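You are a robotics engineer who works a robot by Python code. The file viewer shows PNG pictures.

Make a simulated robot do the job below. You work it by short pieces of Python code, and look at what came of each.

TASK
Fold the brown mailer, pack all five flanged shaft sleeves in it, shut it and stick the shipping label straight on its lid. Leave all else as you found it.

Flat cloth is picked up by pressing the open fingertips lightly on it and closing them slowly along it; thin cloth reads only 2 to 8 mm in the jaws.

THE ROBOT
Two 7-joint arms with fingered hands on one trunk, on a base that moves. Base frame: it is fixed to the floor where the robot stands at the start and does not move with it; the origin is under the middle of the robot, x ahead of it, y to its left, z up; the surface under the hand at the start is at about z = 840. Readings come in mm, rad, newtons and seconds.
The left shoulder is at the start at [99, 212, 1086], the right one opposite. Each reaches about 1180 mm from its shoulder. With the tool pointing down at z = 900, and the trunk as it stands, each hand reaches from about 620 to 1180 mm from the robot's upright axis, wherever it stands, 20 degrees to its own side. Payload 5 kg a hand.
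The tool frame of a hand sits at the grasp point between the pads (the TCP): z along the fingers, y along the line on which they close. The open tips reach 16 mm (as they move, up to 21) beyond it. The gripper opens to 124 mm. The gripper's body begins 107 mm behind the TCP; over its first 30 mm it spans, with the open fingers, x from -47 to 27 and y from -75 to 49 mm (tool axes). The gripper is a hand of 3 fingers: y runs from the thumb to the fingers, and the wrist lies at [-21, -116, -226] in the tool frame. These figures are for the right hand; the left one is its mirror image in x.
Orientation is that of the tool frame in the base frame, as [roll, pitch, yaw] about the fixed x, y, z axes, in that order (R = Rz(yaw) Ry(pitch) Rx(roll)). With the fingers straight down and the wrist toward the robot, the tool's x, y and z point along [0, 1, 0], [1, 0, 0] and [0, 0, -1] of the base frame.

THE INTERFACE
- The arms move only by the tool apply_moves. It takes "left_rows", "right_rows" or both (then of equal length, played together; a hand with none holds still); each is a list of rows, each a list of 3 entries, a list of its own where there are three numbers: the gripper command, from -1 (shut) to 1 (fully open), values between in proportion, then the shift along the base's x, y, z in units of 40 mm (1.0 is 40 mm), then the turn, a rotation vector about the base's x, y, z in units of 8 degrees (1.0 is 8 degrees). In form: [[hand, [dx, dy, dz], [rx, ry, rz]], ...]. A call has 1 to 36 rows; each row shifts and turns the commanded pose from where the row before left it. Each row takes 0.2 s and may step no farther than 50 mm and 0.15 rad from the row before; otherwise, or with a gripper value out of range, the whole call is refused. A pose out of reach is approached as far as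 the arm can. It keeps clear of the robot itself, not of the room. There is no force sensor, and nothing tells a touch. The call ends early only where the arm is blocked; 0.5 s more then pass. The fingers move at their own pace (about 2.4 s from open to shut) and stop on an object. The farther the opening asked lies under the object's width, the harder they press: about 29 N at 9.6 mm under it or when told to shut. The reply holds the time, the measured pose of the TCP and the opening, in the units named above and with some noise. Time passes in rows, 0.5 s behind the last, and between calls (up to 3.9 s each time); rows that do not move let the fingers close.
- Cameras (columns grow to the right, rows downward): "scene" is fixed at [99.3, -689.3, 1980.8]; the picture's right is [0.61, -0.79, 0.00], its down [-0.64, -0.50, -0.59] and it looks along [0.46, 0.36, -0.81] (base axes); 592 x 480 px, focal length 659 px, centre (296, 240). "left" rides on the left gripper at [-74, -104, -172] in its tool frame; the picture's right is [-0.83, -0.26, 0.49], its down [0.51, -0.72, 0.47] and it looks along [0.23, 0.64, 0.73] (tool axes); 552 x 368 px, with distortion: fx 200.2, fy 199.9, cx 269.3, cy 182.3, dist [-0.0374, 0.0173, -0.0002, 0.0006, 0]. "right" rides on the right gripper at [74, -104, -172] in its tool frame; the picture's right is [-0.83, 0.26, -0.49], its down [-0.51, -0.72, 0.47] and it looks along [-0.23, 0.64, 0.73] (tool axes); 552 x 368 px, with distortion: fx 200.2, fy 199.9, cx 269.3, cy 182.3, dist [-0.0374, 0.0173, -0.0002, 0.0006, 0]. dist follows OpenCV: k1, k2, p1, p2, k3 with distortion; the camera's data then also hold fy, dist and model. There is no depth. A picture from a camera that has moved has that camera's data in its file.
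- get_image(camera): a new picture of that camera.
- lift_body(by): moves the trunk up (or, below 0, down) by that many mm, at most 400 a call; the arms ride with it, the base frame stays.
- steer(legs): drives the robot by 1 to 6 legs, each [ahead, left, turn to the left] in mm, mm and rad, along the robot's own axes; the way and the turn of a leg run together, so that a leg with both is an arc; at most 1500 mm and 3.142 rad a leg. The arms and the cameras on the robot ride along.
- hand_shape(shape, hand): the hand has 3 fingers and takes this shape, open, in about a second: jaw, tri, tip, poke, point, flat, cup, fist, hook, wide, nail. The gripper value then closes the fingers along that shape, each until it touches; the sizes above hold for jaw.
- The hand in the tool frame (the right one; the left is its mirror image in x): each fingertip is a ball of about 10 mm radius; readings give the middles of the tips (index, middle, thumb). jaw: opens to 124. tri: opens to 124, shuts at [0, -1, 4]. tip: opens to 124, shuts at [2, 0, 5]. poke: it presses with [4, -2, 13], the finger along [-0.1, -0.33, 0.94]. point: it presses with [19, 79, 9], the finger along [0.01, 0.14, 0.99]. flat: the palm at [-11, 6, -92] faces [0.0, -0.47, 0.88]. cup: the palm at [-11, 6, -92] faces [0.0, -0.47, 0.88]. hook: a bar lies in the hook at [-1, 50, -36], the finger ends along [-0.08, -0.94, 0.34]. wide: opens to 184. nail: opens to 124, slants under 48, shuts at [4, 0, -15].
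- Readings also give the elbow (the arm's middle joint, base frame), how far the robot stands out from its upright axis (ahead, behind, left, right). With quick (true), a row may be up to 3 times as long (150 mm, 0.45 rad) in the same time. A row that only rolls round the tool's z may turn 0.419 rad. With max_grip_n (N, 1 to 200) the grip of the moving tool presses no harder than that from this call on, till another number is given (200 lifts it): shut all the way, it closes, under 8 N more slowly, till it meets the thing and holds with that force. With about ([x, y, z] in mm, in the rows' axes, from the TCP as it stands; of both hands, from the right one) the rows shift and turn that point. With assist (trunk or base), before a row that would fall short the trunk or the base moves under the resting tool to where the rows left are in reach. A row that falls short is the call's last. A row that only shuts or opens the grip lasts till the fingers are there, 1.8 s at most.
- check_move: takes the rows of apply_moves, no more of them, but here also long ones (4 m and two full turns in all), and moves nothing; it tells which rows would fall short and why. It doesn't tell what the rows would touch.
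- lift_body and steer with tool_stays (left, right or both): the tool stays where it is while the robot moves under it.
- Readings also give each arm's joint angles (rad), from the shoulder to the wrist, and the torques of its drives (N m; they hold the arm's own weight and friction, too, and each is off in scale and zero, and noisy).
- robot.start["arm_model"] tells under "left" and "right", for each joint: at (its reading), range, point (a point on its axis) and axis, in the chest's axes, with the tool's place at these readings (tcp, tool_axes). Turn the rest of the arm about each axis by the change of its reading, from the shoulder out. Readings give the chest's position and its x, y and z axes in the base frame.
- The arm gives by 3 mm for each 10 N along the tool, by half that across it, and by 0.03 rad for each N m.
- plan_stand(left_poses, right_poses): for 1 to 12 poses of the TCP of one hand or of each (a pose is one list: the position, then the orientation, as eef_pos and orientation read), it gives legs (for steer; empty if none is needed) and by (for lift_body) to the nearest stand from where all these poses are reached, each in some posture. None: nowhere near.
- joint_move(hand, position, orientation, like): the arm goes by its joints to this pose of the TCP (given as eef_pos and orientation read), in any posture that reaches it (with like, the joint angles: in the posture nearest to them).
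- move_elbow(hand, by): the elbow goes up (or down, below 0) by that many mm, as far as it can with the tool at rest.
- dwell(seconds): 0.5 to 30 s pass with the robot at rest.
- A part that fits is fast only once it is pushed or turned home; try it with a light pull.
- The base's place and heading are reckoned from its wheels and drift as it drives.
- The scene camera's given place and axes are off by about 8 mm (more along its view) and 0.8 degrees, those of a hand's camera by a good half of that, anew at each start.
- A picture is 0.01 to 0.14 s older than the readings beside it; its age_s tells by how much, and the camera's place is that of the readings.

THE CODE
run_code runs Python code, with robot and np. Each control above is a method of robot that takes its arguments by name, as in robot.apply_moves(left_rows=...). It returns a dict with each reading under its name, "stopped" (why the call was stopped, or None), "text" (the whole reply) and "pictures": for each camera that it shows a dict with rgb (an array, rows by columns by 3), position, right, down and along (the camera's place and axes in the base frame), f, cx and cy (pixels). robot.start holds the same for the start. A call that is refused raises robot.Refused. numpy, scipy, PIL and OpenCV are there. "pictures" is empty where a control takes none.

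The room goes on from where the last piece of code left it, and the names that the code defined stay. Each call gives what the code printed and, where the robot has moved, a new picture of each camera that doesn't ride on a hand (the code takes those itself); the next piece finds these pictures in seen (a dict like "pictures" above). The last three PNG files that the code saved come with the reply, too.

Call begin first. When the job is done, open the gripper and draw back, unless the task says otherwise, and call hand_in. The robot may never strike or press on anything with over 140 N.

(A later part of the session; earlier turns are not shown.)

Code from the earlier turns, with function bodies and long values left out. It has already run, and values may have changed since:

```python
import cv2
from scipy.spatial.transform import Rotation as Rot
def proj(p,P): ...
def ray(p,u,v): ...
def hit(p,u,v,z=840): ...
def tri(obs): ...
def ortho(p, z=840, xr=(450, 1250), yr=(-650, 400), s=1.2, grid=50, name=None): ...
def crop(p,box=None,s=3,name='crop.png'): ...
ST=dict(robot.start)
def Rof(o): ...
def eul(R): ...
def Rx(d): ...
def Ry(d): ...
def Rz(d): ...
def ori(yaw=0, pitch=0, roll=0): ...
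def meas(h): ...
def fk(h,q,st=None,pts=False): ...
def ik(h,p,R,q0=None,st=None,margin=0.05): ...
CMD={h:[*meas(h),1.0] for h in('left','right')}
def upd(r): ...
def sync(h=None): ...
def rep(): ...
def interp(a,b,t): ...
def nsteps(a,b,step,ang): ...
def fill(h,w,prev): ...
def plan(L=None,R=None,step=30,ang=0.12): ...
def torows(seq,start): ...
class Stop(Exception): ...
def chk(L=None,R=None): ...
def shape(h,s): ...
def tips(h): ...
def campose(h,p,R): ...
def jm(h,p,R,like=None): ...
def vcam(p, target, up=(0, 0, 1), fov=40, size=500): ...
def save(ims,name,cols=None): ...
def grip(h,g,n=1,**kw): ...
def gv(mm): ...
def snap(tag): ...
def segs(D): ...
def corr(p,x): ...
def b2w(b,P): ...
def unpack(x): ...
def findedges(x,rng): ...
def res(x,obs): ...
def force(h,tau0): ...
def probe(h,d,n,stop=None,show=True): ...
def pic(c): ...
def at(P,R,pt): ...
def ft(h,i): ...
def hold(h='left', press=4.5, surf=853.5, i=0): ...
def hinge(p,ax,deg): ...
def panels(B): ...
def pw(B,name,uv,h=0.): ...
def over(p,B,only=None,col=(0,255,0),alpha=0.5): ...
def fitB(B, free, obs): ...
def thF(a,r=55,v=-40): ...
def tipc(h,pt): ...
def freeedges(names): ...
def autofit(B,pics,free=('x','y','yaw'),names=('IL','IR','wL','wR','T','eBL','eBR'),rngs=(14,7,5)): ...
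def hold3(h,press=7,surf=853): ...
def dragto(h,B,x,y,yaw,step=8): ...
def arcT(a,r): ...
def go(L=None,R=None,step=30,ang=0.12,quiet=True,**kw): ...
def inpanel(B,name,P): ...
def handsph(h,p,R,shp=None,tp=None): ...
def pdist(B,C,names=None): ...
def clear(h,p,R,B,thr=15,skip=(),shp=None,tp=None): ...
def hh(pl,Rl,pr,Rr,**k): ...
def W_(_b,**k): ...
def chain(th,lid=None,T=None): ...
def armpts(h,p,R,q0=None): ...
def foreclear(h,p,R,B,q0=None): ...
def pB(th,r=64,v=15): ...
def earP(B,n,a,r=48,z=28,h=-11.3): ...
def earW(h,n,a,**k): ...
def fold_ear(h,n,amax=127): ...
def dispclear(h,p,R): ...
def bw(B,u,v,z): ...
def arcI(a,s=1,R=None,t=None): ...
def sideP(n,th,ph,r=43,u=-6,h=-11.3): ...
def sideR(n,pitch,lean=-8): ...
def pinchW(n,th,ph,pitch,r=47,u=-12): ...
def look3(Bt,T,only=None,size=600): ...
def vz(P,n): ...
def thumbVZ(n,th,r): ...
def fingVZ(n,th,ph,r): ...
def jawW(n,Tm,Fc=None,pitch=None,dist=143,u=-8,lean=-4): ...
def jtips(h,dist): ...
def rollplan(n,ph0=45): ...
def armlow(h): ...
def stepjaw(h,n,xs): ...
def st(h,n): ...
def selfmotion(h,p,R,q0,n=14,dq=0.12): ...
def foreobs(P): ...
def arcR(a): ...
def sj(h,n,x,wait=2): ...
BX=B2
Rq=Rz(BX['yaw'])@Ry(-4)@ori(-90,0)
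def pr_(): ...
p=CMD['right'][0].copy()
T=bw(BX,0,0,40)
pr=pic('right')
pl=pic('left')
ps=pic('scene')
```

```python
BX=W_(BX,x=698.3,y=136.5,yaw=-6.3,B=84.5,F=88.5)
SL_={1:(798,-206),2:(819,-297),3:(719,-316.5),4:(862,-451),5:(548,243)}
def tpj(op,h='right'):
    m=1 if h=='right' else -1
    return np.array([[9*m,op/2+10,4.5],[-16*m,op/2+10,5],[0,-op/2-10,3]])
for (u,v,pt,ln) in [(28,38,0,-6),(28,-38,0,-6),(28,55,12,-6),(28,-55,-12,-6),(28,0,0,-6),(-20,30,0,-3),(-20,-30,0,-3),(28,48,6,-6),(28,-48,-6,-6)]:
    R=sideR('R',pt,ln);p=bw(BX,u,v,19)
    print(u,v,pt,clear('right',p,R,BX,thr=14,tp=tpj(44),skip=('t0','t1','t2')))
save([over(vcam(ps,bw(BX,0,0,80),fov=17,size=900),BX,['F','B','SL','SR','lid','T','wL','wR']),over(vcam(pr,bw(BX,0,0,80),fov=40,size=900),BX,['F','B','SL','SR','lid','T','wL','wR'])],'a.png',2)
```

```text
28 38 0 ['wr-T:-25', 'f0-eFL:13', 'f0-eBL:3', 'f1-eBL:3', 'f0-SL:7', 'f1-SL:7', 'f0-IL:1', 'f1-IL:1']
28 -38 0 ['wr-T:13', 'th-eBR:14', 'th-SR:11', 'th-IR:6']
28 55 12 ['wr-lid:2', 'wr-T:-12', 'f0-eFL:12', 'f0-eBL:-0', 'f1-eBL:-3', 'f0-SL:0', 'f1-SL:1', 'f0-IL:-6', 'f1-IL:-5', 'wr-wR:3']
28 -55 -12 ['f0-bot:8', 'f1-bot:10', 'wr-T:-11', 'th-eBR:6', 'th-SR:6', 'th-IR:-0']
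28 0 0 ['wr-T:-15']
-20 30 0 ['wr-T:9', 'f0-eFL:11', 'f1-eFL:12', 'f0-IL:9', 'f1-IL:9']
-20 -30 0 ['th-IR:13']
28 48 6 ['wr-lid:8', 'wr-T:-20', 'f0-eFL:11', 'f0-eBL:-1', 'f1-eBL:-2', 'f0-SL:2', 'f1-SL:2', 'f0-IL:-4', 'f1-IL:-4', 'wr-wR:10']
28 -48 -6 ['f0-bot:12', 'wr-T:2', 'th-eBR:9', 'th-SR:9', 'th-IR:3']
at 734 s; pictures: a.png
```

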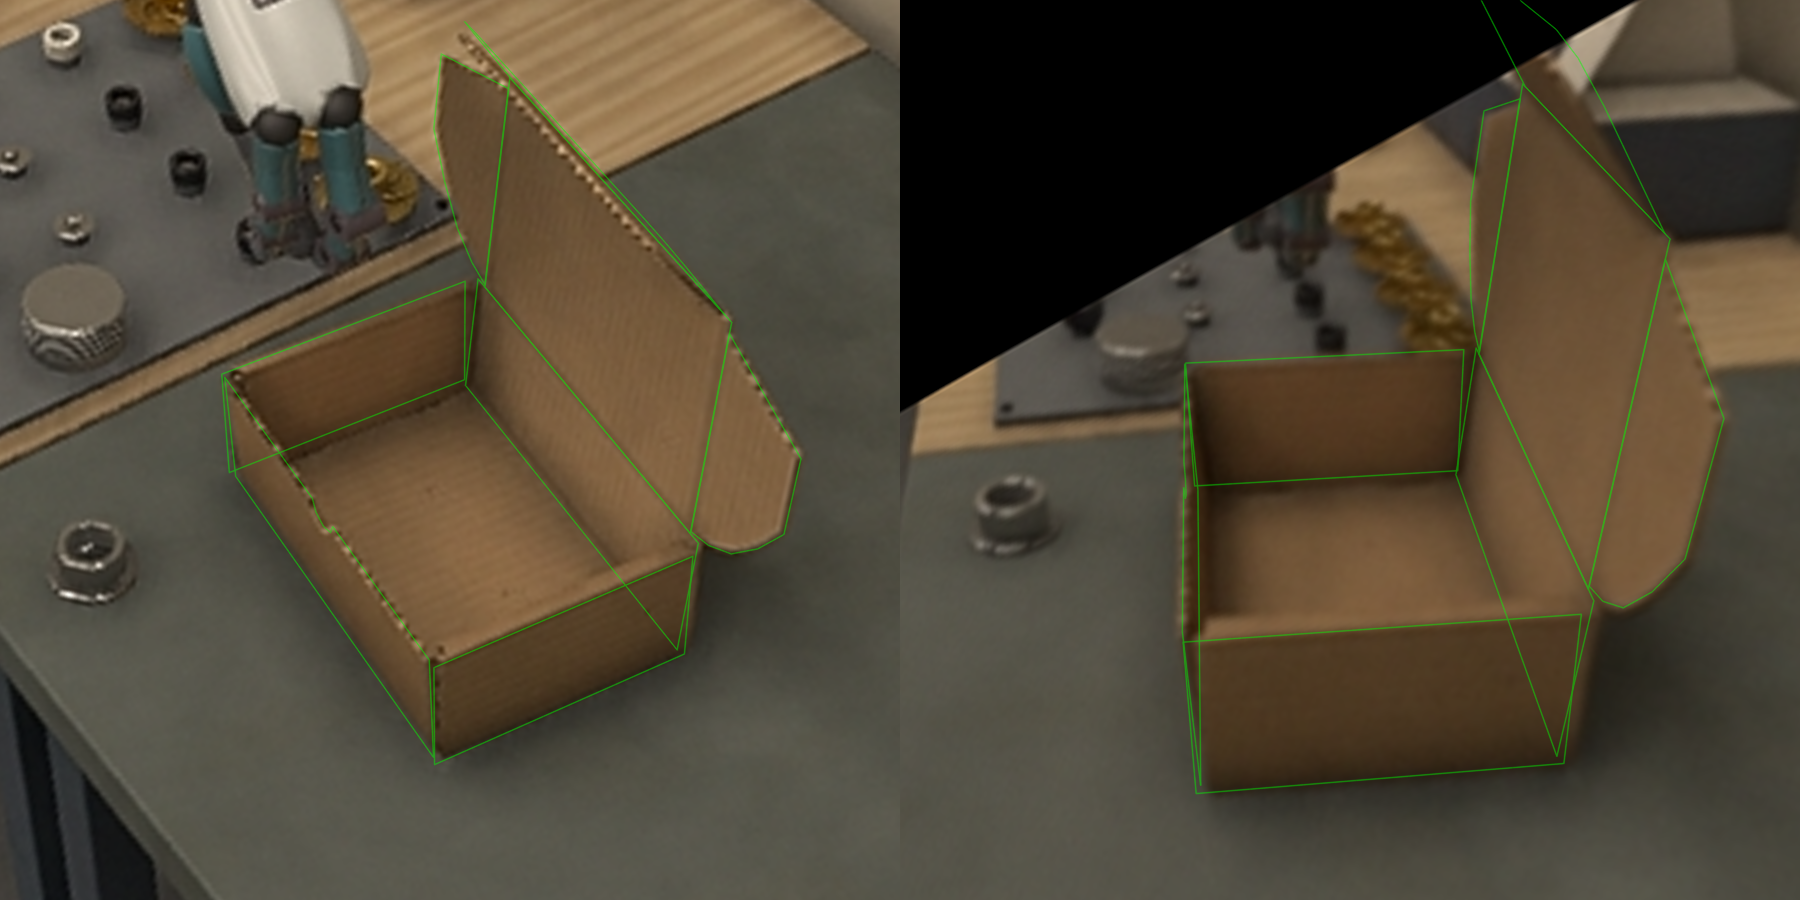

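```python
BX=W_(BX,T=40)
import itertools
def slR(h,head,lean=0,pt=0): return Rz(BX['yaw'])@Ry(lean)@ori(head,pt)
def slP(h,c,R,z):
    m=1 if h=='right' else -1
    return at(np.array([c[0],c[1],z]),R,[-3.5*m,1.4,4])
def cands(h,uv):
    o=[];m=1 if h=='right' else -1
    for head in range(20,125,10):
        for pt in(-6,0,6):
            R=slR(h,m*head,0,pt);p=slP(h,bw(BX,*uv,0),R,843+17)
            C,r,tag=handsph(h,p,R,'jaw',tpj(40,h))
            C2=np.concatenate([C+[0,0,z] for z in(0,30,60)]);r2=np.tile(r,3)
            d=pdist(BX,C2);dw=min((d[k]-r2).min() for k in('F','B','IL','IR'));dl=min((d[k]-r2).min() for k in('lid','T','wL','wR'))
            o.append((head,pt,dw,dl,C,r))
    return o
def dsl(C,r,uv):
    c=bw(BX,*uv,0);dr=np.maximum(np.linalg.norm(C[:,:2]-c[:2],axis=1)-17,0);dz=np.maximum(C[:,2]-868,0)
    return (np.hypot(dr,dz)-r).min()
LAY={'L1':[(18,-48),(18,0),(18,48),(-24,-24),(-24,24)],'L2':[(-16,-48),(-16,0),(-16,48),(26,-24),(26,24)],
 'L3':[(26,-42),(26,42),(-26,-42),(-26,42),(0,0)],'L5':[(28,0),(10,-46),(10,46),(-28,-24),(-28,24)]}
for name,Lq in LAY.items():
    CA={(h_,i):cands(h_,uv) for h_ in('right','left') for i,uv in enumerate(Lq)}
    DS={k:np.array([[dsl(c[4],c[5],uv) for uv in Lq] for c in v]) for k,v in CA.items()}
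    best=[]
    for order in itertools.permutations(range(5)):
        for li in range(5):
            sc=[];ch=[]
            for j,i in enumerate(order):
                k=('left' if j==li else 'right',i);v=CA[k]
                s=np.array([min(c[2],c[3]-6)-abs(c[1])*0.1 for c in v])
                if j: s=np.minimum(s,DS[k][:,list(order[:j])].min(1)+3)
                b=s.argmax();sc.append(s[b]);ch.append((k[0][0],Lq[i],v[b][0],v[b][1],round(s[b],1)))
            best.append((min(sc),sum(sc),ch))
    best.sort(key=lambda x:(-round(x[0],1),-x[1]));print(name,best[0][2])
```

```text
L1 [('r', (18, -48), 60, 0, np.float64(4.1)), ('r', (-24, -24), 80, 0, np.float64(19.1)), ('r', (18, 0), 70, 6, np.float64(0.2)), ('r', (18, 48), 50, 6, np.float64(-0.5)), ('l', (-24, 24), 90, 6, np.float64(-0.9))]
L2 [('r', (-16, 0), 80, 6, np.float64(22.7)), ('r', (-16, -48), 30, -6, np.float64(4.6)), ('l', (-16, 48), 30, -6, np.float64(4.6)), ('r', (26, -24), 70, 6, np.float64(2.7)), ('r', (26, 24), 70, 6, np.float64(-0.9))]
L3 [('r', (26, -42), 70, 0, np.float64(0.5)), ('r', (-26, -42), 70, -6, np.float64(12.1)), ('r', (-26, 42), 80, 6, np.float64(2.3)), ('r', (0, 0), 20, 0, np.float64(7.6)), ('l', (26, 42), 70, 0, np.float64(0.5))]
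L5 [('r', (-28, -24), 80, -6, np.float64(17.6)), ('r', (28, 0), 70, 6, np.float64(0.7)), ('r', (10, -46), 20, 6, np.float64(0.9)), ('r', (-28, 24), 60, -6, np.float64(5.4)), ('l', (10, 46), 20, 6, np.float64(0.9))]
at 734 s; pictures: none, as the robot has not moved
```

```python
def cands(h,uv):
    o=[];m=1 if h=='right' else -1
    for head in range(20,105,10):
        for pt in(-6,0,6):
          for ln in (0,-6):
            R=slR(h,m*head,ln,pt)
            if R[2,2]>-np.cos(np.radians(9)):continue
            p=slP(h,bw(BX,*uv,0),R,843+17)
            C,r,tag=handsph(h,p,R,'jaw',tpj(39,h))
            C2=np.concatenate([C+[0,0,z] for z in(0,30,60)]);r2=np.tile(r,3)
            d=pdist(BX,C2);dw=min((d[k]-r2).min() for k in('F','B','IL','IR'));dl=min((d[k]-r2).min() for k in('lid','T','wL','wR'))
            o.append((head,(pt,ln),dw,dl,C,r))
    return o
def solve(Lq):
    CA={(h_,i):cands(h_,uv) for h_ in('right','left') for i,uv in enumerate(Lq)}
    DS={k:np.array([[dsl(c[4],c[5],uv) for uv in Lq] for c in v]) for k,v in CA.items()}
    S0={k:np.array([min(c[2],c[3]-4)-(abs(c[1][0])+abs(c[1][1]))*0.1 for c in v]) for k,v in CA.items()}
    best=[]
    for order in itertools.permutations(range(5)):
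        for li in range(5):
            sc=[];ch=[]
            for j,i in enumerate(order):
                k=('left' if j==li else 'right',i);v=CA[k];s=S0[k]
                if j: s=np.minimum(s,DS[k][:,list(order[:j])].min(1)+3)
                b=s.argmax();sc.append(s[b]);ch.append((k[0][0],Lq[i],v[b][0],v[b][1],float(round(s[b],1))))
            best.append((min(sc),sum(sc),ch))
    best.sort(key=lambda x:(-round(x[0],1),-x[1]));return best[0][2]
for Lq in [[(-18,-48),(-18,0),(-18,48),(24,-31),(24,31)],[(-20,-47),(-12,0),(-20,47),(25,-33),(25,33)],[(-22,-40),(0,0),(-22,40),(24,-40),(24,40)],[(-24,-30),(-24,30),(18,0),(19,-48),(19,48)]]:
    print(solve(Lq))
```

```text
[('r', (-18, 0), 70, (-6, 0), 21.5), ('r', (-18, -48), 30, (-6, 0), 2.8), ('r', (-18, 48), 30, (-6, 0), 2.8), ('l', (24, 31), 80, (0, -6), 9.0), ('r', (24, -31), 70, (6, 0), 6.1)]
[('r', (-20, -47), 60, (-6, 0), 10.8), ('r', (-12, 0), 40, (-6, 0), 10.8), ('r', (-20, 47), 30, (-6, 0), 0.8), ('r', (25, -33), 70, (0, -6), 9.5), ('l', (25, 33), 70, (0, -6), 6.2)]
[('r', (-22, -40), 70, (-6, 0), 14.4), ('r', (-22, 40), 90, (6, -6), 5.6), ('r', (24, -40), 70, (-6, -6), 8.7), ('r', (0, 0), 20, (0, 0), 9.7), ('l', (24, 40), 60, (0, -6), 4.0)]
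[('r', (-24, 30), 80, (6, 0), 14.6), ('r', (19, -48), 60, (-6, -6), 6.6), ('l', (19, 48), 60, (-6, -6), 6.6), ('r', (18, 0), 40, (0, -6), -0.1), ('r', (-24, -30), 90, (0, -6), 5.4)]
at 734 s; pictures: none, as the robot has not moved
```

```python
PL=[('right',1,(-23,-41),70,-6,0),('right',2,(-23,41),85,6,-5),('right',3,(24,-41),70,-6,-6),('right',4,(0,0),20,0,0),('left',5,(24,41),60,0,-6)]
def plR(k):
    h,i,uv,hd,pt,ln=PL[k];return slR(h,hd*(1 if h=='right' else -1),ln,pt)
def above(k,dyaw=0,op=62):
    h,i=PL[k][:2];R=Rz(dyaw)@plR(k);p=slP(h,SL_[i],R,840.7+17.5);K=h[0].upper()
    go(**{K:[(p+[0,0,110],R,gv(op))]},step=40,ang=0.14);go(**{K:[(p+[0,0,45],R)]},step=25)
    print(armlow(h));q=pic(h);c=SL_[i]
    im=ortho(q,865.7,(int(c[0])-50,int(c[0])+50),(int(c[1])-50,int(c[1])+50),s=5,grid=0);cv2.circle(im,(int((int(c[1])+50-c[1])*5),int((int(c[0])+50-c[0])*5)),85,(0,255,0),1)
    return p,R,im,q
def take(k,p,R):
    h=PL[k][0];K=h[0].upper()
    go(**{K:[(p+[0,0,12],R),(p,R)]},step=14);print('err',(meas(h)[0]-CMD[h][0]).round(1),tips(h).round(0).tolist())
    grip(h,-1,1,max_grip_n=16);print('op',ST[h+'_opening'],ST[h+'_fingertips'],(meas(h)[0]-CMD[h][0]).round(1))
    go(**{K:[(p+[0,0,15],R)]},step=8);go(**{K:[(p+[0,0,125],R)]},step=30);print('op',ST[h+'_opening'])
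p,R,im,q=above(0)
save([im,q['rgb']],'a.png',2)
```

```text
low 1084 at [ 772. -297.] elbow [ 401. -498. 1280.] disp 193
at 739 s; pictures: scene, a.png
```

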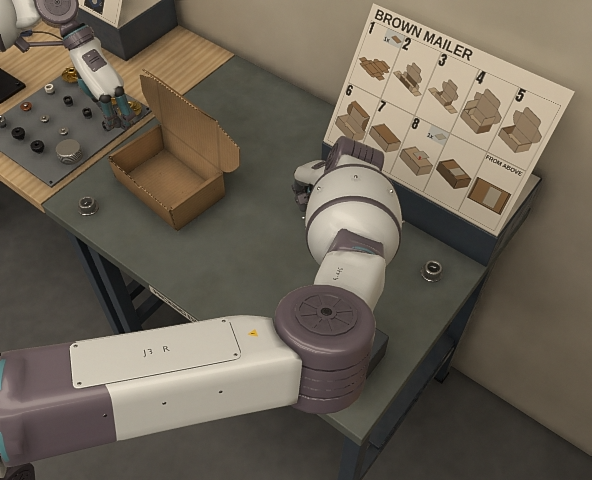

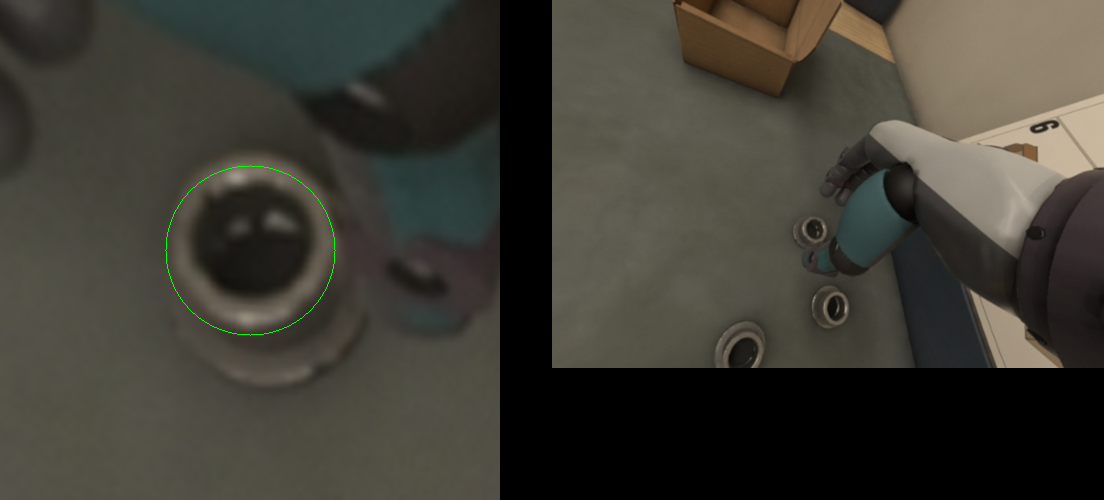

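```python
SL_[1]=(799.3,-206.3);p=slP('right',SL_[1],R,840.7+17.5)
take(0,p,R)
def over_(k):
    h,i,uv=PL[k][:3];K=h[0].upper();R=plR(k);p=slP(h,bw(BX,*uv,0),R,843.3+17.5)
    s=-1 if h=='right' else 1
    pre=p+Rz(BX['yaw'])@np.array([-45,s*70,122.])
    tp=np.array(ST[h+'_fingertips'])
    for q in(pre,p+[-15,0,115],p+[0,0,85],p+[0,0,40],p): print(clear(h,q,R,BX,thr=8,skip=('t0','t1','t2')),end=' ')
    print()
    go(**{K:[(pre,R),(p+[-15,0,115],R),(p+[0,0,85],R),(p+[0,0,45],R)]},step=30,ang=0.12)
    return p,R
p,R=over_(0)
pr=pic('right');ps=pic('scene')
save([over(vcam(pr,bw(BX,0,0,30),fov=70,size=600),BX,['F','B','IL','IR','bot']),vcam(ps,bw(BX,0,0,80),fov=17,size=600)['rgb']],'a.png',2)
```

```text
err [-2.   0.3 -1.4] [[805.0, -166.0, 851.0], [825.0, -176.0, 851.0], [774.0, -243.0, 861.0]]
op 24.7 [[7.7, 9.9, 1.3], [-14.5, 27.4, 4.6], [1.4, -15.9, 2.8]] [-2.   0.3 -1.2]
op 0.0
[] [] [] [] []
at 751 s; pictures: scene, a.png
```

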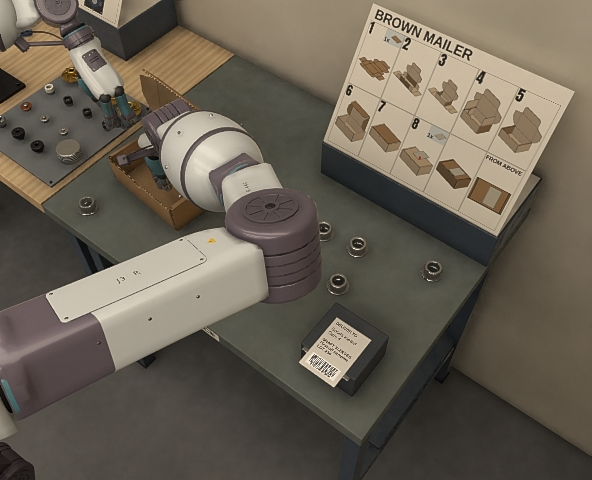

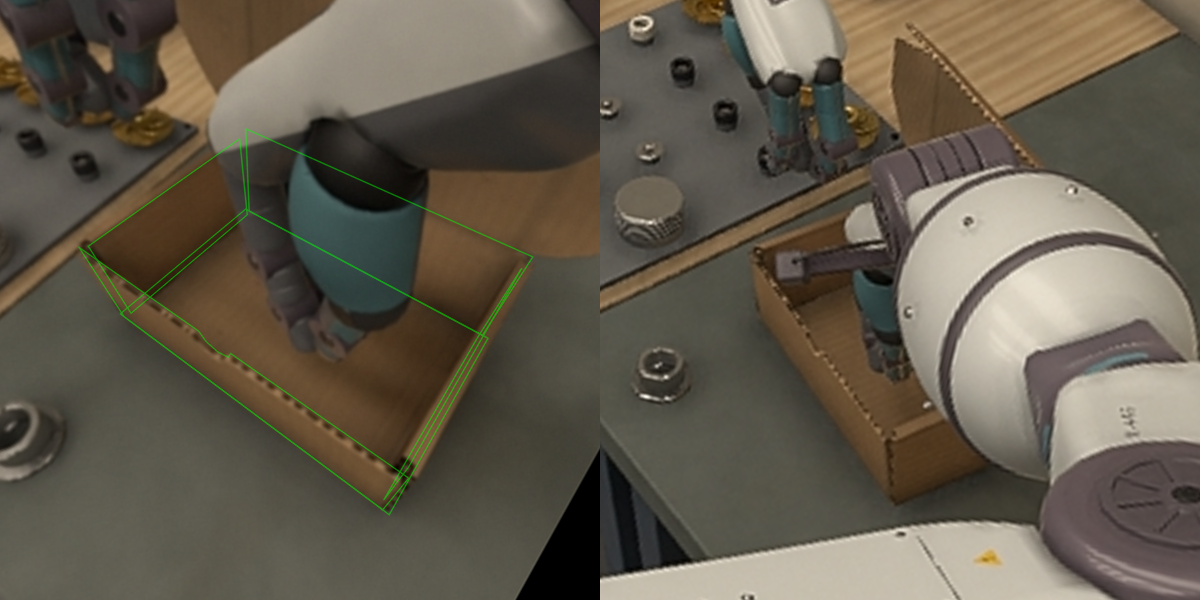

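```python
go(R=[(p+[-10,0,115],R),(np.array([700,-60,990.]),R)],step=30)
for s in('tri','tip'):
    shape('right',s)
    for o in(60,34,20):
        grip('right',gv(o),1,max_grip_n=200);print(s,o,ST['right_opening'],ST['right_fingertips'])
        if o==34: globals()['im_'+s]=pic('right')['rgb']
save([im_tri,im_tip],'a.png',2)
```

```text
right tri 118.5 [[12.3, 65.9, 5.8], [-11.5, 67.6, 6.3], [0.4, -65.9, 4.6]]
tri 60 60.4 [[12.4, 39.1, 3.4], [-11.5, 39.5, 5.5], [-0.1, -41.4, 4.1]]
tri 34 33.5 [[12.8, 27.0, 4.8], [-12.1, 26.2, 4.9], [-0.2, -27.6, 3.8]]
tri 20 21.4 [[12.2, 16.5, 2.7], [-12.1, 16.0, 3.5], [1.3, -14.2, 0.7]]
right tip 114.9 [[1.0, 70.8, 2.6], [-13.3, -3.5, -55.1], [-0.6, -70.6, 3.0]]
tip 60 58.2 [[-0.2, 36.7, 4.2], [-12.9, -4.5, -57.7], [1.0, -39.7, 2.8]]
tip 34 30.5 [[2.3, 24.7, 5.8], [-12.9, -4.5, -57.7], [0.0, -26.0, 2.6]]
tip 20 17.6 [[2.4, 18.8, 5.0], [-13.3, -5.4, -56.4], [0.7, -19.2, 4.1]]
at 767 s; pictures: scene, a.png
```

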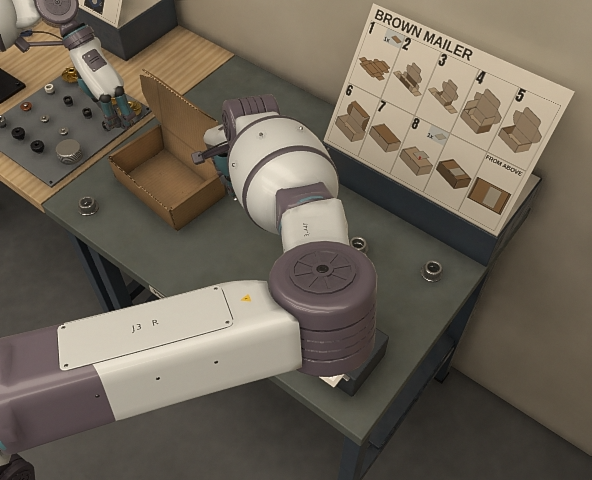

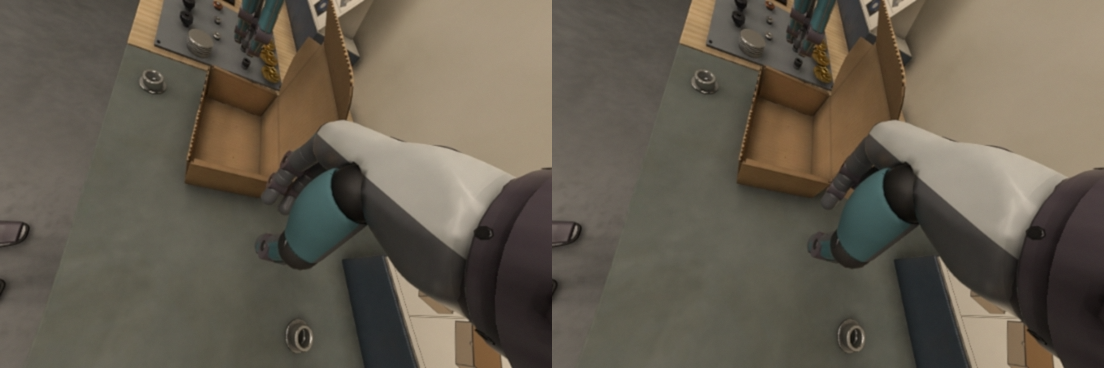

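```python
shape('right','tri')
def tpj(op,h='right'):
    m=1 if h=='right' else -1
    return np.array([[12.3*m,op/2+10,4.8],[-12*m,op/2+10,5],[0,-op/2-10,4]])
def slP(h,c,R,z): return at(np.array([c[0],c[1],z]),R,[0,1.4,4.5])
def cands(h,uv):
    o=[];m=1 if h=='right' else -1
    for head in range(10,105,10):
          for ln in (0,-5):
            R=slR(h,m*head,ln,0);p=slP(h,bw(BX,*uv,0),R,843+18)
            C,r,tag=handsph(h,p,R,'jaw',tpj(39,h))
            C2=np.concatenate([C+[0,0,z] for z in(0,30,60)]);r2=np.tile(r,3)
            d=pdist(BX,C2);dw=min((d[k]-r2).min() for k in('F','B','IL','IR'));dl=min((d[k]-r2).min() for k in('lid','T','wL','wR'))
            o.append((head,(0,ln),dw,dl,C,r))
    return o
for Lq in [[(-23,-40),(0,0),(-23,40),(24,-40),(24,40)],[(-23,-39),(2,0),(-23,37),(25,-41),(25,41)]]: print(solve(Lq))
q=pic('right');save([ortho(q,865.7,(760,860),(-260,-160),s=6,grid=10)],'a.png',1)
```

```text
right tri 114.5 [[11.1, 71.3, 4.2], [-12.8, 62.6, 5.0], [0.2, -70.9, 3.4]]
[('r', (-23, -40), 60, (0, 0), 11.2), ('r', (-23, 40), 50, (0, 0), 5.6), ('r', (24, -40), 70, (0, -5), 7.1), ('r', (0, 0), 10, (0, 0), 9.2), ('l', (24, 40), 60, (0, -5), 1.8)]
[('r', (-23, -39), 60, (0, 0), 11.2), ('r', (-23, 37), 50, (0, 0), 5.6), ('r', (25, -41), 70, (0, -5), 6.1), ('r', (2, 0), 10, (0, 0), 7.3), ('l', (25, 41), 60, (0, -5), 0.8)]
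at 772 s; pictures: scene, a.png
```

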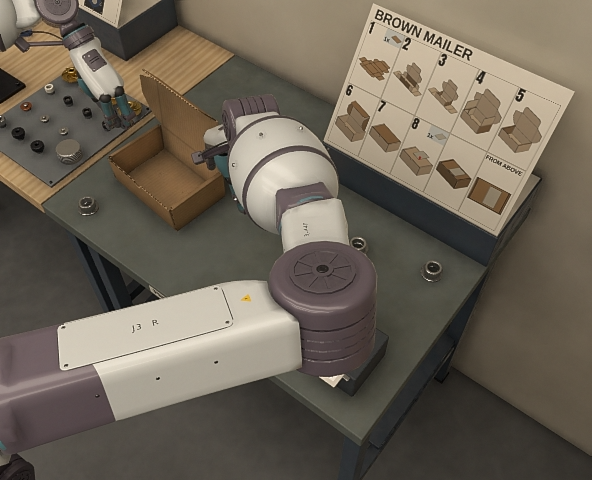

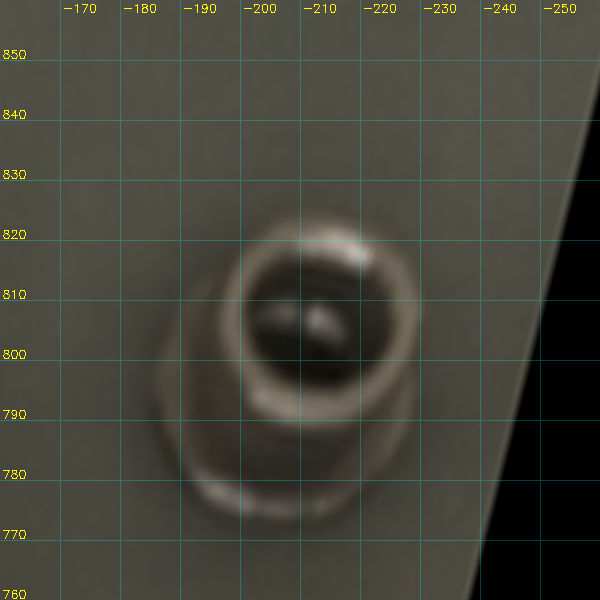

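```python
SL_[1]=(806.7,-213.3)
PL=[('right',1,(-23,-40),60,0,0),('right',2,(-23,40),50,0,0),('right',3,(24,-40),70,0,-5),('right',4,(0,0),10,0,0),('left',5,(24,40),60,0,-5)]
p,R,im,q=above(0,op=50)
p=slP('right',SL_[1],R,840.7+18)
go(R=[(p+[0,0,12],R),(p,R),(p,R)],step=12);print('err',(meas('right')[0]-CMD['right'][0]).round(1),tips('right').round(1).tolist())
q=pic('right')
save([im,vcam(q,[*SL_[1],855],fov=35,size=500)['rgb']],'a.png',2)
```

```text
low 1074 at [ 753. -321.] elbow [ 383. -520. 1272.] disp 177
err [1.9 0.7 0.9] [[819.3, -178.1, 859.3], [839.0, -192.4, 859.4], [786.9, -242.2, 860.9]]
at 779 s; pictures: scene, a.png
```

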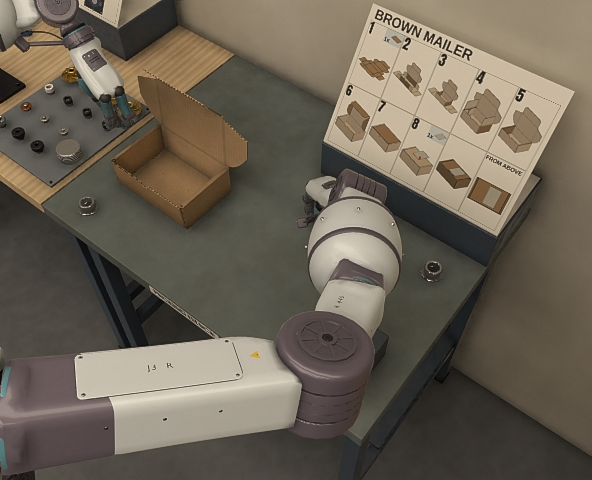

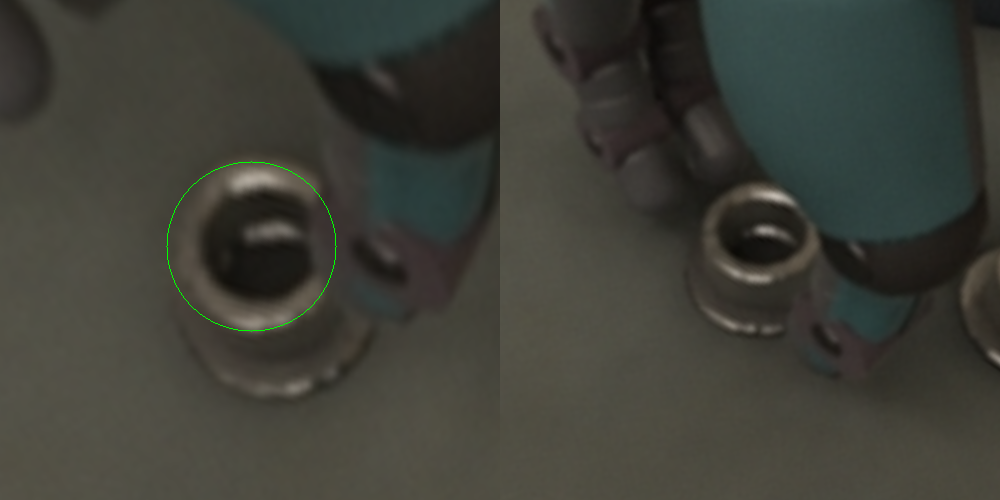

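```python
h='right'
grip(h,-1,1,max_grip_n=12);print('op',ST[h+'_opening'],ST[h+'_fingertips'],(meas(h)[0]-CMD[h][0]).round(1))
go(R=[(p+[0,0,15],R)],step=6);print('op',ST[h+'_opening'],ST[h+'_fingertips'])
go(R=[(p+[0,0,60],R)],step=20);print('op',ST[h+'_opening'],ST[h+'_fingertips'])
pr=pic('right');pl=pic('left');ps=pic('scene')
save([ortho(ps,916,(600,820),(0,280),s=3,grid=20),ortho(pl,916,(600,820),(0,280),s=3,grid=20)],'b.png',2)
save([vcam(pr,meas(h)[0],fov=35,size=500)['rgb']],'a.png',1)
```

```text
op 25.3 [[13.5, 15.2, 5.6], [-12.5, 23.9, 4.3], [0.3, -28.5, 3.4]] [-0.7  0.1  0. ]
op 22.9 [[12.3, 12.6, 3.8], [-12.5, 22.5, 5.7], [0.2, -23.7, 3.0]]
op 22.8 [[12.1, 14.2, 3.9], [-12.5, 22.5, 5.7], [0.2, -23.7, 3.0]]
at 785 s; pictures: scene, b.png, a.png
```

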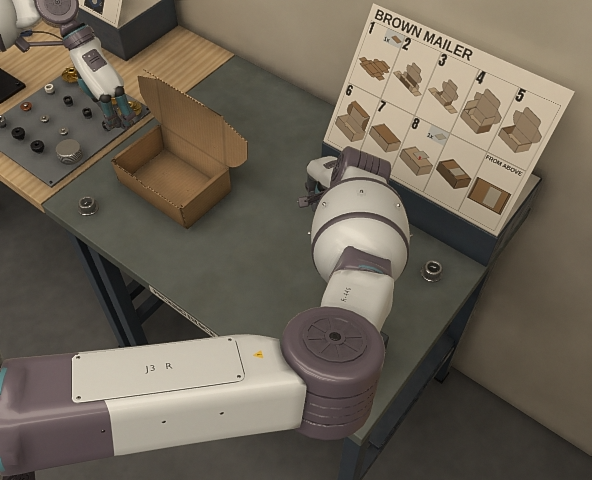

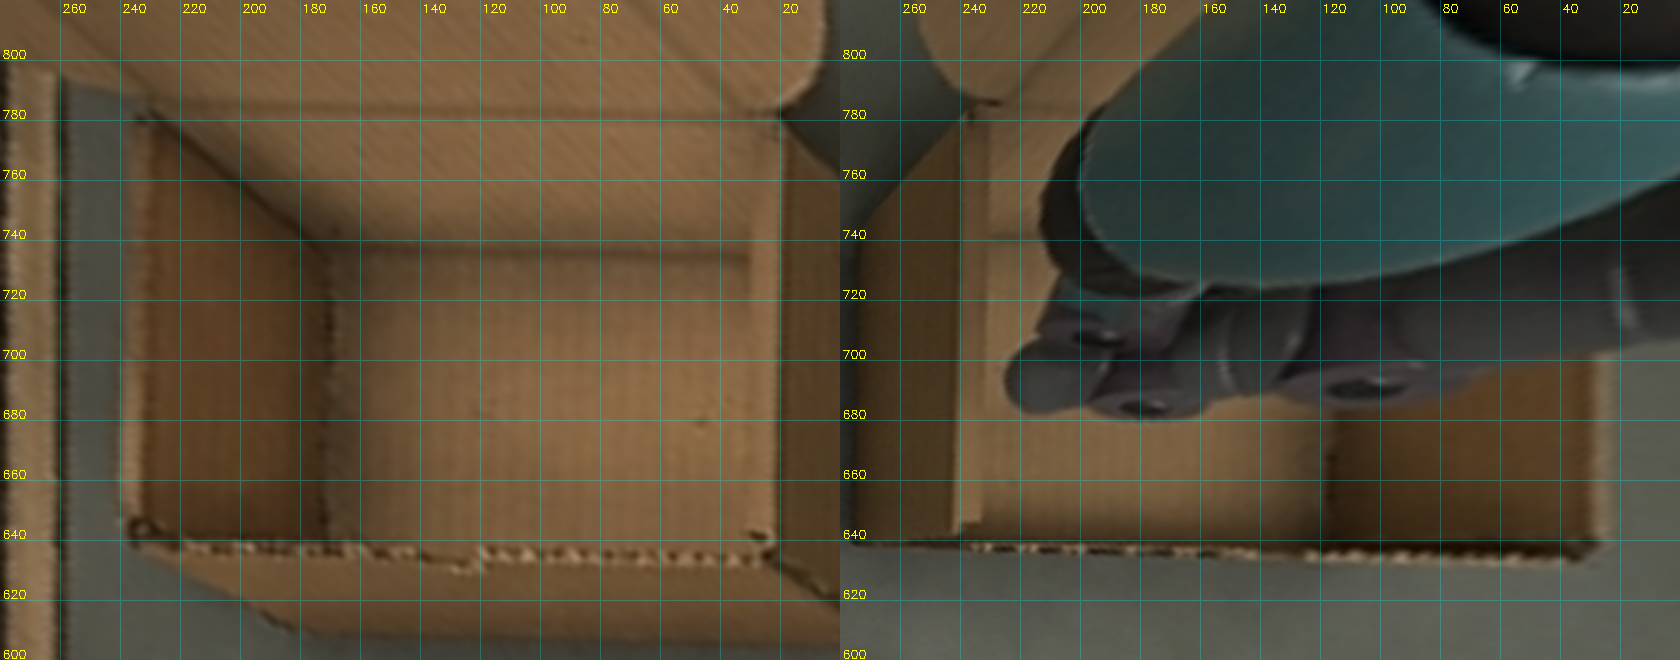

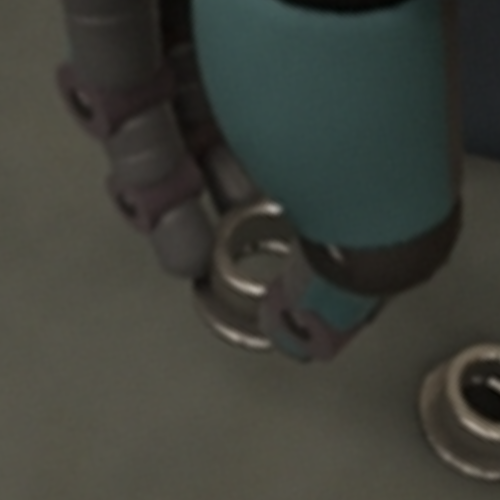

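```python
BX=W_(BX,x=706.3,y=129.8,yaw=-1.3)
def held(h):
    t=np.array(ST[h+'_fingertips']);a,b,c=t[:,:2];M=2*np.array([b-a,c-a]);x=np.linalg.solve(M,[b@b-a@a,c@c-a@a]);return np.r_[x,4.5],np.linalg.norm(a-x)
def pathclear(h,way,tp=None,thr=12,skip=()):
    o={};p0,R0=CMD[h][0],CMD[h][1]
    for w in way:
        p1=np.array(w[0],float);R1=w[1] if len(w)>1 and w[1] is not None else R0
        rv=Rot.from_matrix(R1@R0.T).as_rotvec()
        for t in np.linspace(0,1,max(3,int(np.linalg.norm(p1-p0)/15)+2))[1:]:
            for s in clear(h,p0+(p1-p0)*t,Rot.from_rotvec(rv*t).as_matrix()@R0,BX,thr=thr,skip=skip,tp=tp):
                k,v=s.split(':');o[k]=min(o.get(k,99),float(v))
        p0,R0=p1,R1
    return o
from scipy.spatial.transform import Rotation as Rot
def over_(k):
    h,i,uv=PL[k][:3];K=h[0].upper();R=plR(k);c,rr=held(h);print('held',c.round(1),round(rr,1))
    p=at(bw(BX,*uv,0.3+18),R,c);s=-1 if h=='right' else 1
    cur=CMD[h][0];z=p[2]+122
    way=[(np.r_[cur[:2],z],None),(np.r_[bw(BX,-45,s*150,0)[:2],z],R),(np.r_[bw(BX,-35,uv[1],0)[:2],z],R),(p+[0,0,85],R),(p+[0,0,40],R)]
    pc=pathclear(h,way+[(p,R)]);print(pc)
    if pc and min(pc.values())<0: raise Stop('clear')
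    go(**{K:way},step=30,ang=0.12);print('op',ST[h+'_opening'])
    return p,R
def boxpics(h):
    return [over(vcam(pic(h),bw(BX,0,0,30),fov=70,size=600),BX,['F','B','IL','IR','bot']),over(vcam(pic('scene'),bw(BX,0,0,60),fov=15,size=600),BX,['F','B','IL','IR'])]
p,R=over_(0)
save(boxpics('right'),'a.png',2)
```

```text
held [-6.6 -0.7  4.5] 24.0
{'th-F': 9.0, 't0-bot': 8.0, 't1-bot': 6.0, 't2-bot': 8.0}
op 21.1
at 792 s; pictures: scene, a.png
```

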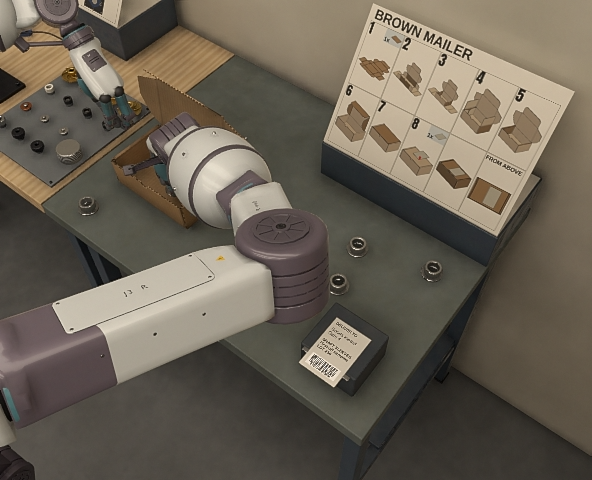

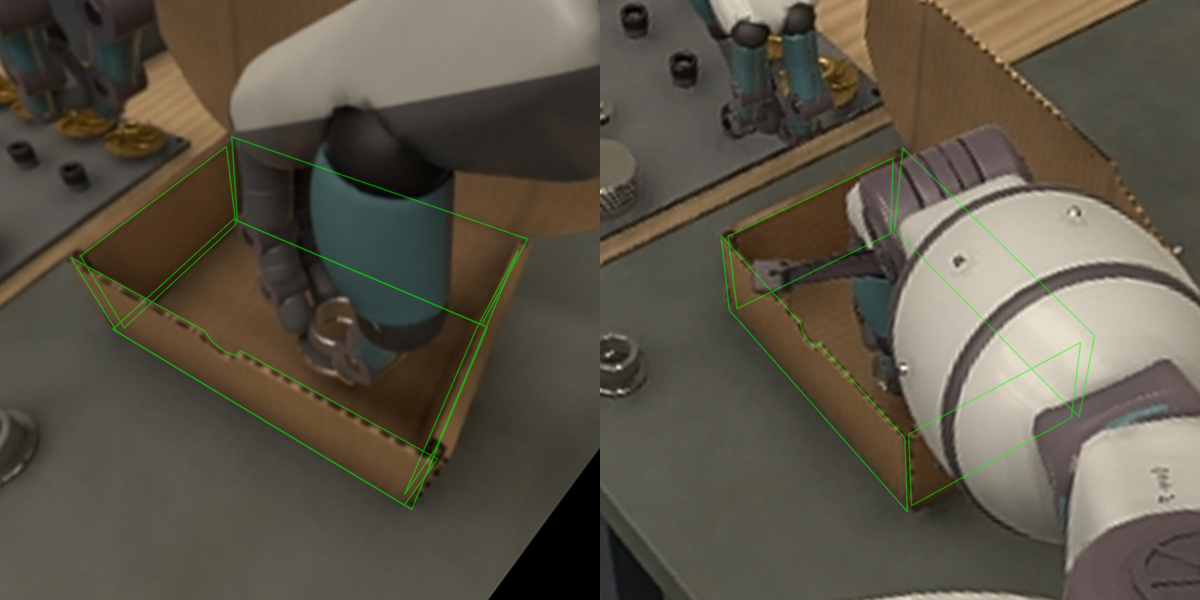

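```python
def put(k,p,R,op=42):
    h=PL[k][0];K=h[0].upper();uv=PL[k][2];s=-1 if h=='right' else 1
    go(**{K:[(p+[0,0,12],R)]},step=12);t0=np.array(ST[h+'_joint torques'])
    go(**{K:[(p+[0,0,-0.5],R)]},step=4);print('F',force(h,t0).round(1),'err',(meas(h)[0]-CMD[h][0]).round(1))
    grip(h,gv(op),1,max_grip_n=200);print('op',ST[h+'_opening'])
    z=p[2]+115
    way=[(p+[0,0,30],R),(p+[0,0,80],R),(np.r_[bw(BX,-35,uv[1],0)[:2],z],R),(np.r_[bw(BX,-50,s*150,0)[:2],z],R)]
    print(pathclear(h,way,thr=8))
    go(**{K:way[:1]},step=10);go(**{K:way[1:]},step=30)
put(0,p,R)
pr=pic('right');pl=pic('left');ps=pic('scene')
save([over(vcam(pr,bw(BX,0,0,30),fov=60,size=600),BX,['F','B','IL','IR']),vcam(ps,bw(BX,0,0,60),fov=15,size=600)['rgb'],vcam(pl,bw(BX,0,0,20),fov=55,size=600)['rgb']],'a.png',3)
```

```text
F [1.  0.3 0.8] err [0.7 0.7 2.1]
op 41.5
{'th-F': 7.0}
at 802 s; pictures: scene, a.png
```

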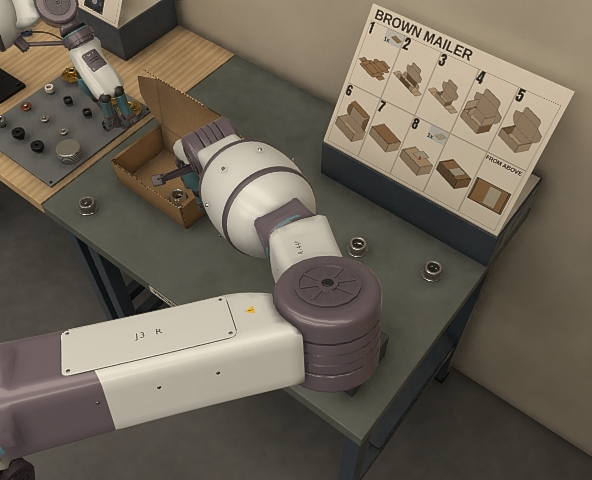

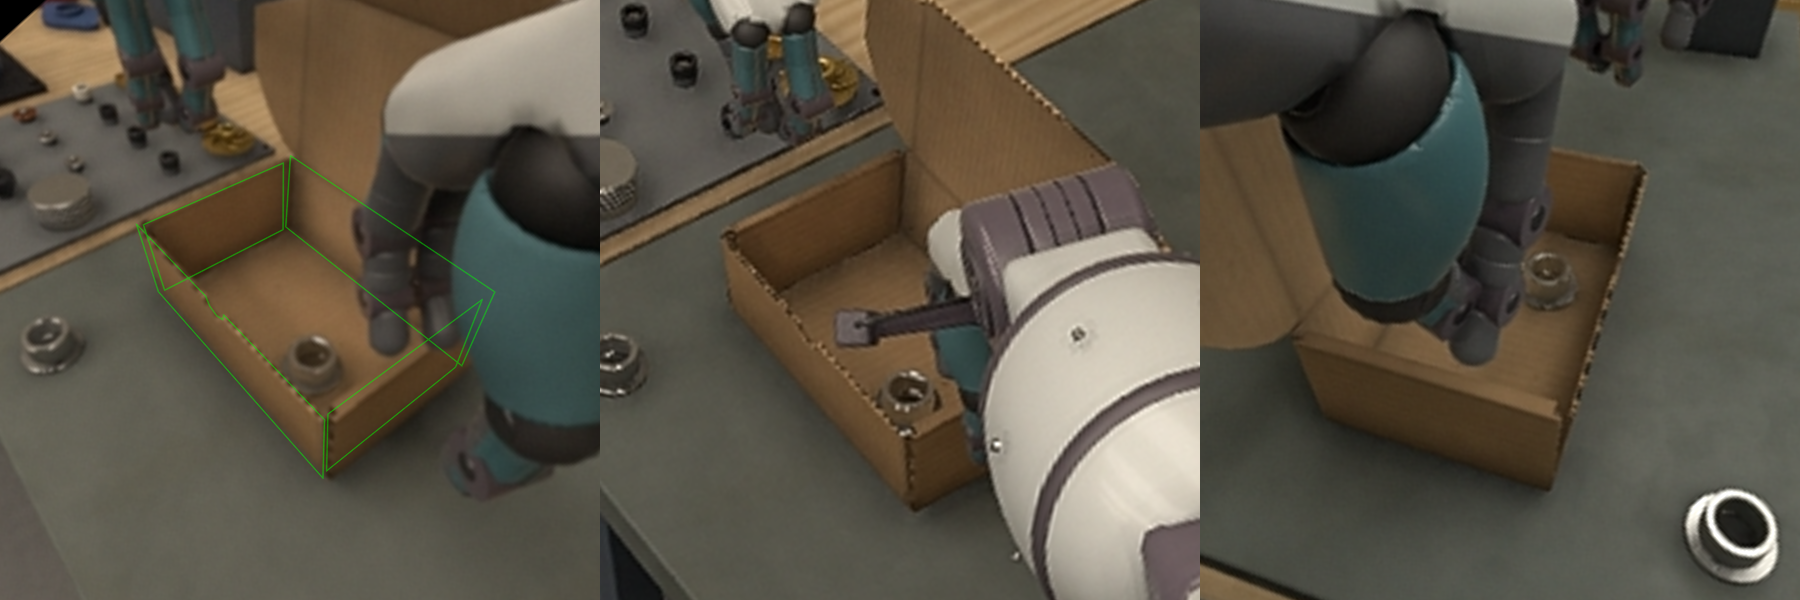

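```python
def above(k,dyaw=0,op=50):
    h,i=PL[k][:2];R=Rz(dyaw)@plR(k);p=slP(h,SL_[i],R,840.7+18);K=h[0].upper();cur=CMD[h][0]
    way=([(np.array([cur[0]+10,-130,cur[2]]),None,gv(op))] if h=='right' else [])+[(p+[0,0,110],R,gv(op)),(p+[0,0,45],R)]
    pc=pathclear(h,way,thr=20);print(pc)
    if pc and min(pc.values())<3: raise Stop('clear')
    go(**{K:way},step=35,ang=0.14)
    print(armlow(h));q=pic(h);c=SL_[i];x0,y0=int(round(c[0])),int(round(c[1]))
    im=ortho(q,865.7,(x0-40,x0+40),(y0-40,y0+40),s=7,grid=10);cv2.circle(im,(int((y0+40-c[1])*7),int((x0+40-c[0])*7)),7*17,(0,255,0),1)
    return p,R,im,q
def take(k,R):
    h,i=PL[k][:2];K=h[0].upper();m=1 if h=='right' else -1
    p=at(np.array([*SL_[i],840.7+18]),R,[1.5*m,1.4,4.5])
    go(**{K:[(p+[0,0,25],R),(p+[0,0,10],R),(p,R),(p,R)]},step=14);print('err',(meas(h)[0]-CMD[h][0]).round(1))
    grip(h,-1,1,max_grip_n=12);print('op',ST[h+'_opening'],ST[h+'_fingertips'])
    go(**{K:[(p+[0,0,15],R)]},step=6);go(**{K:[(p+[0,0,50],R)]},step=20);print('op',ST[h+'_opening'],ST[h+'_fingertips'],held(h))
    return ST[h+'_opening']>15
p,R,im,q=above(1)
save([im,q['rgb']],'a.png',2)
```

```text
{}
low 1078 at [ 758. -399.] elbow [ 365. -542. 1281.] disp 181
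at 807 s; pictures: scene, a.png
```

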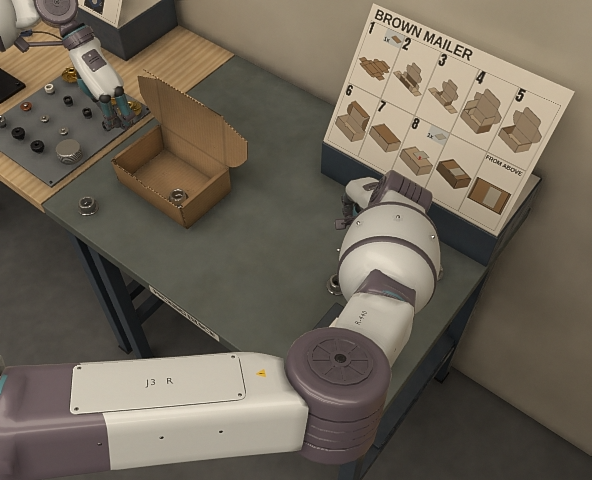

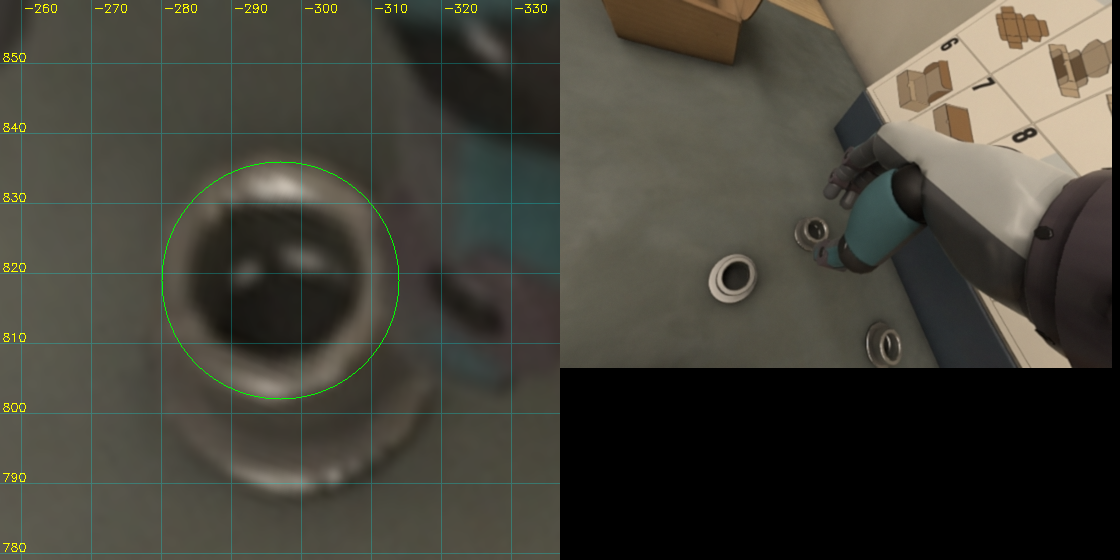

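```python
SL_[2]=(819.4,-296.3)
way=[(np.array([600,290,1000.]),plR(4),gv(50))];print(pathclear('left',way,thr=25))
go(L=way,step=30);shape('left','tri');grip('left',gv(50),1)
if take(1,R):
    p,R=over_(1);print(hh(CMD['left'][0],CMD['left'][1],p,R))
    save(boxpics('right'),'a.png',2)
```

```text
{}
left tri 114.5 [[-11.9, 69.1, 5.7], [12.1, 70.9, 4.7], [0.3, -70.8, 2.2]]
err [2.8 1.1 1.7]
op 27.7 [[12.5, 21.0, 5.3], [-12.8, 21.5, 4.6], [0.4, -27.1, 3.1]]
op 25.7 [[12.2, 21.6, 4.4], [-12.5, 20.7, 5.2], [0.0, -25.1, 2.4]] (array([ 0.632, -0.322,  4.5  ]), np.float64(24.786443222456406))
held [ 0.6 -0.3  4.5] 24.8
{'th-F': 9.0, 'f0-IL': 8.0, 't0-bot': 7.0, 't1-bot': 6.0, 't2-bot': 9.0}
op 25.6
f1/palm:68
at 825 s; pictures: scene, a.png
```

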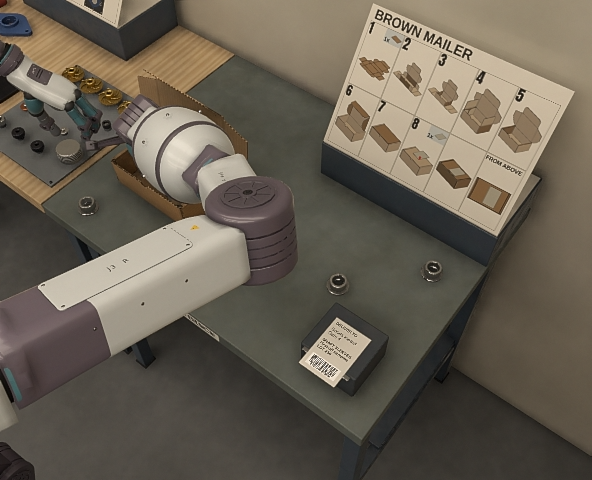

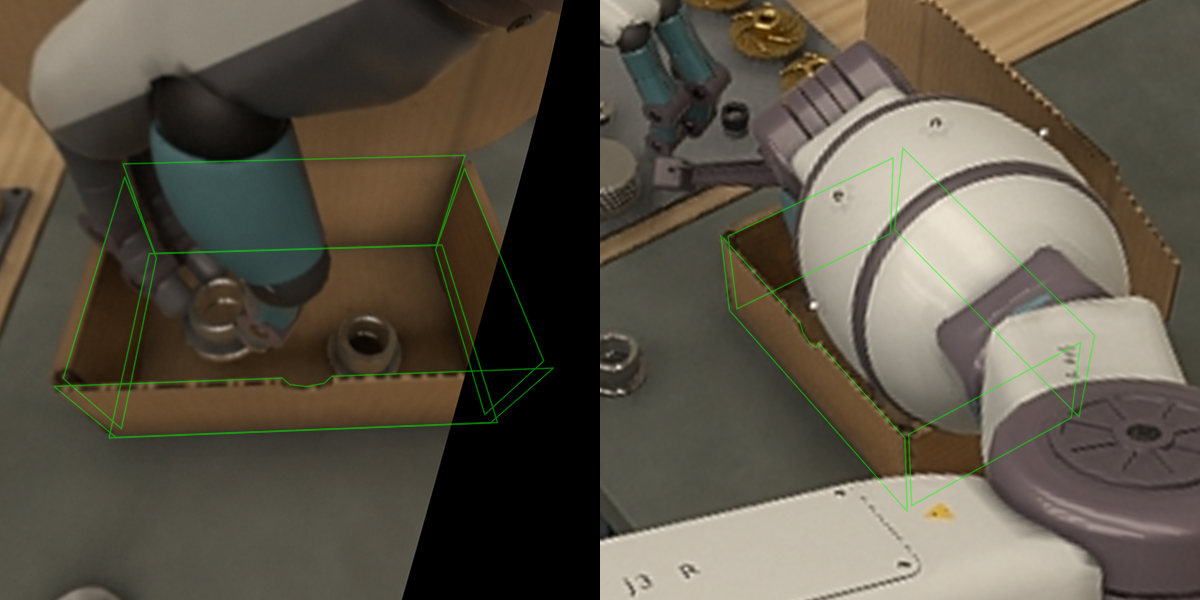

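```python
put(1,p,R,op=40)
q0=pic('right')
p,R,im,q=above(2)
ps=pic('scene')
save([im,ortho(ps,868,(620,790),(20,240),s=3,grid=20),ortho(q0,868,(620,790),(20,240),s=3,grid=20)],'a.png',3)
```

```text
F [1.3 0.2 0.3] err [1.1 1.6 0.9]
op 40.7
{'th-F': 7.0, 'f0-IL': 5.0}
{}
low 1074 at [ 676. -432.] elbow [ 299. -600. 1294.] disp 155
at 835 s; pictures: scene, a.png
```

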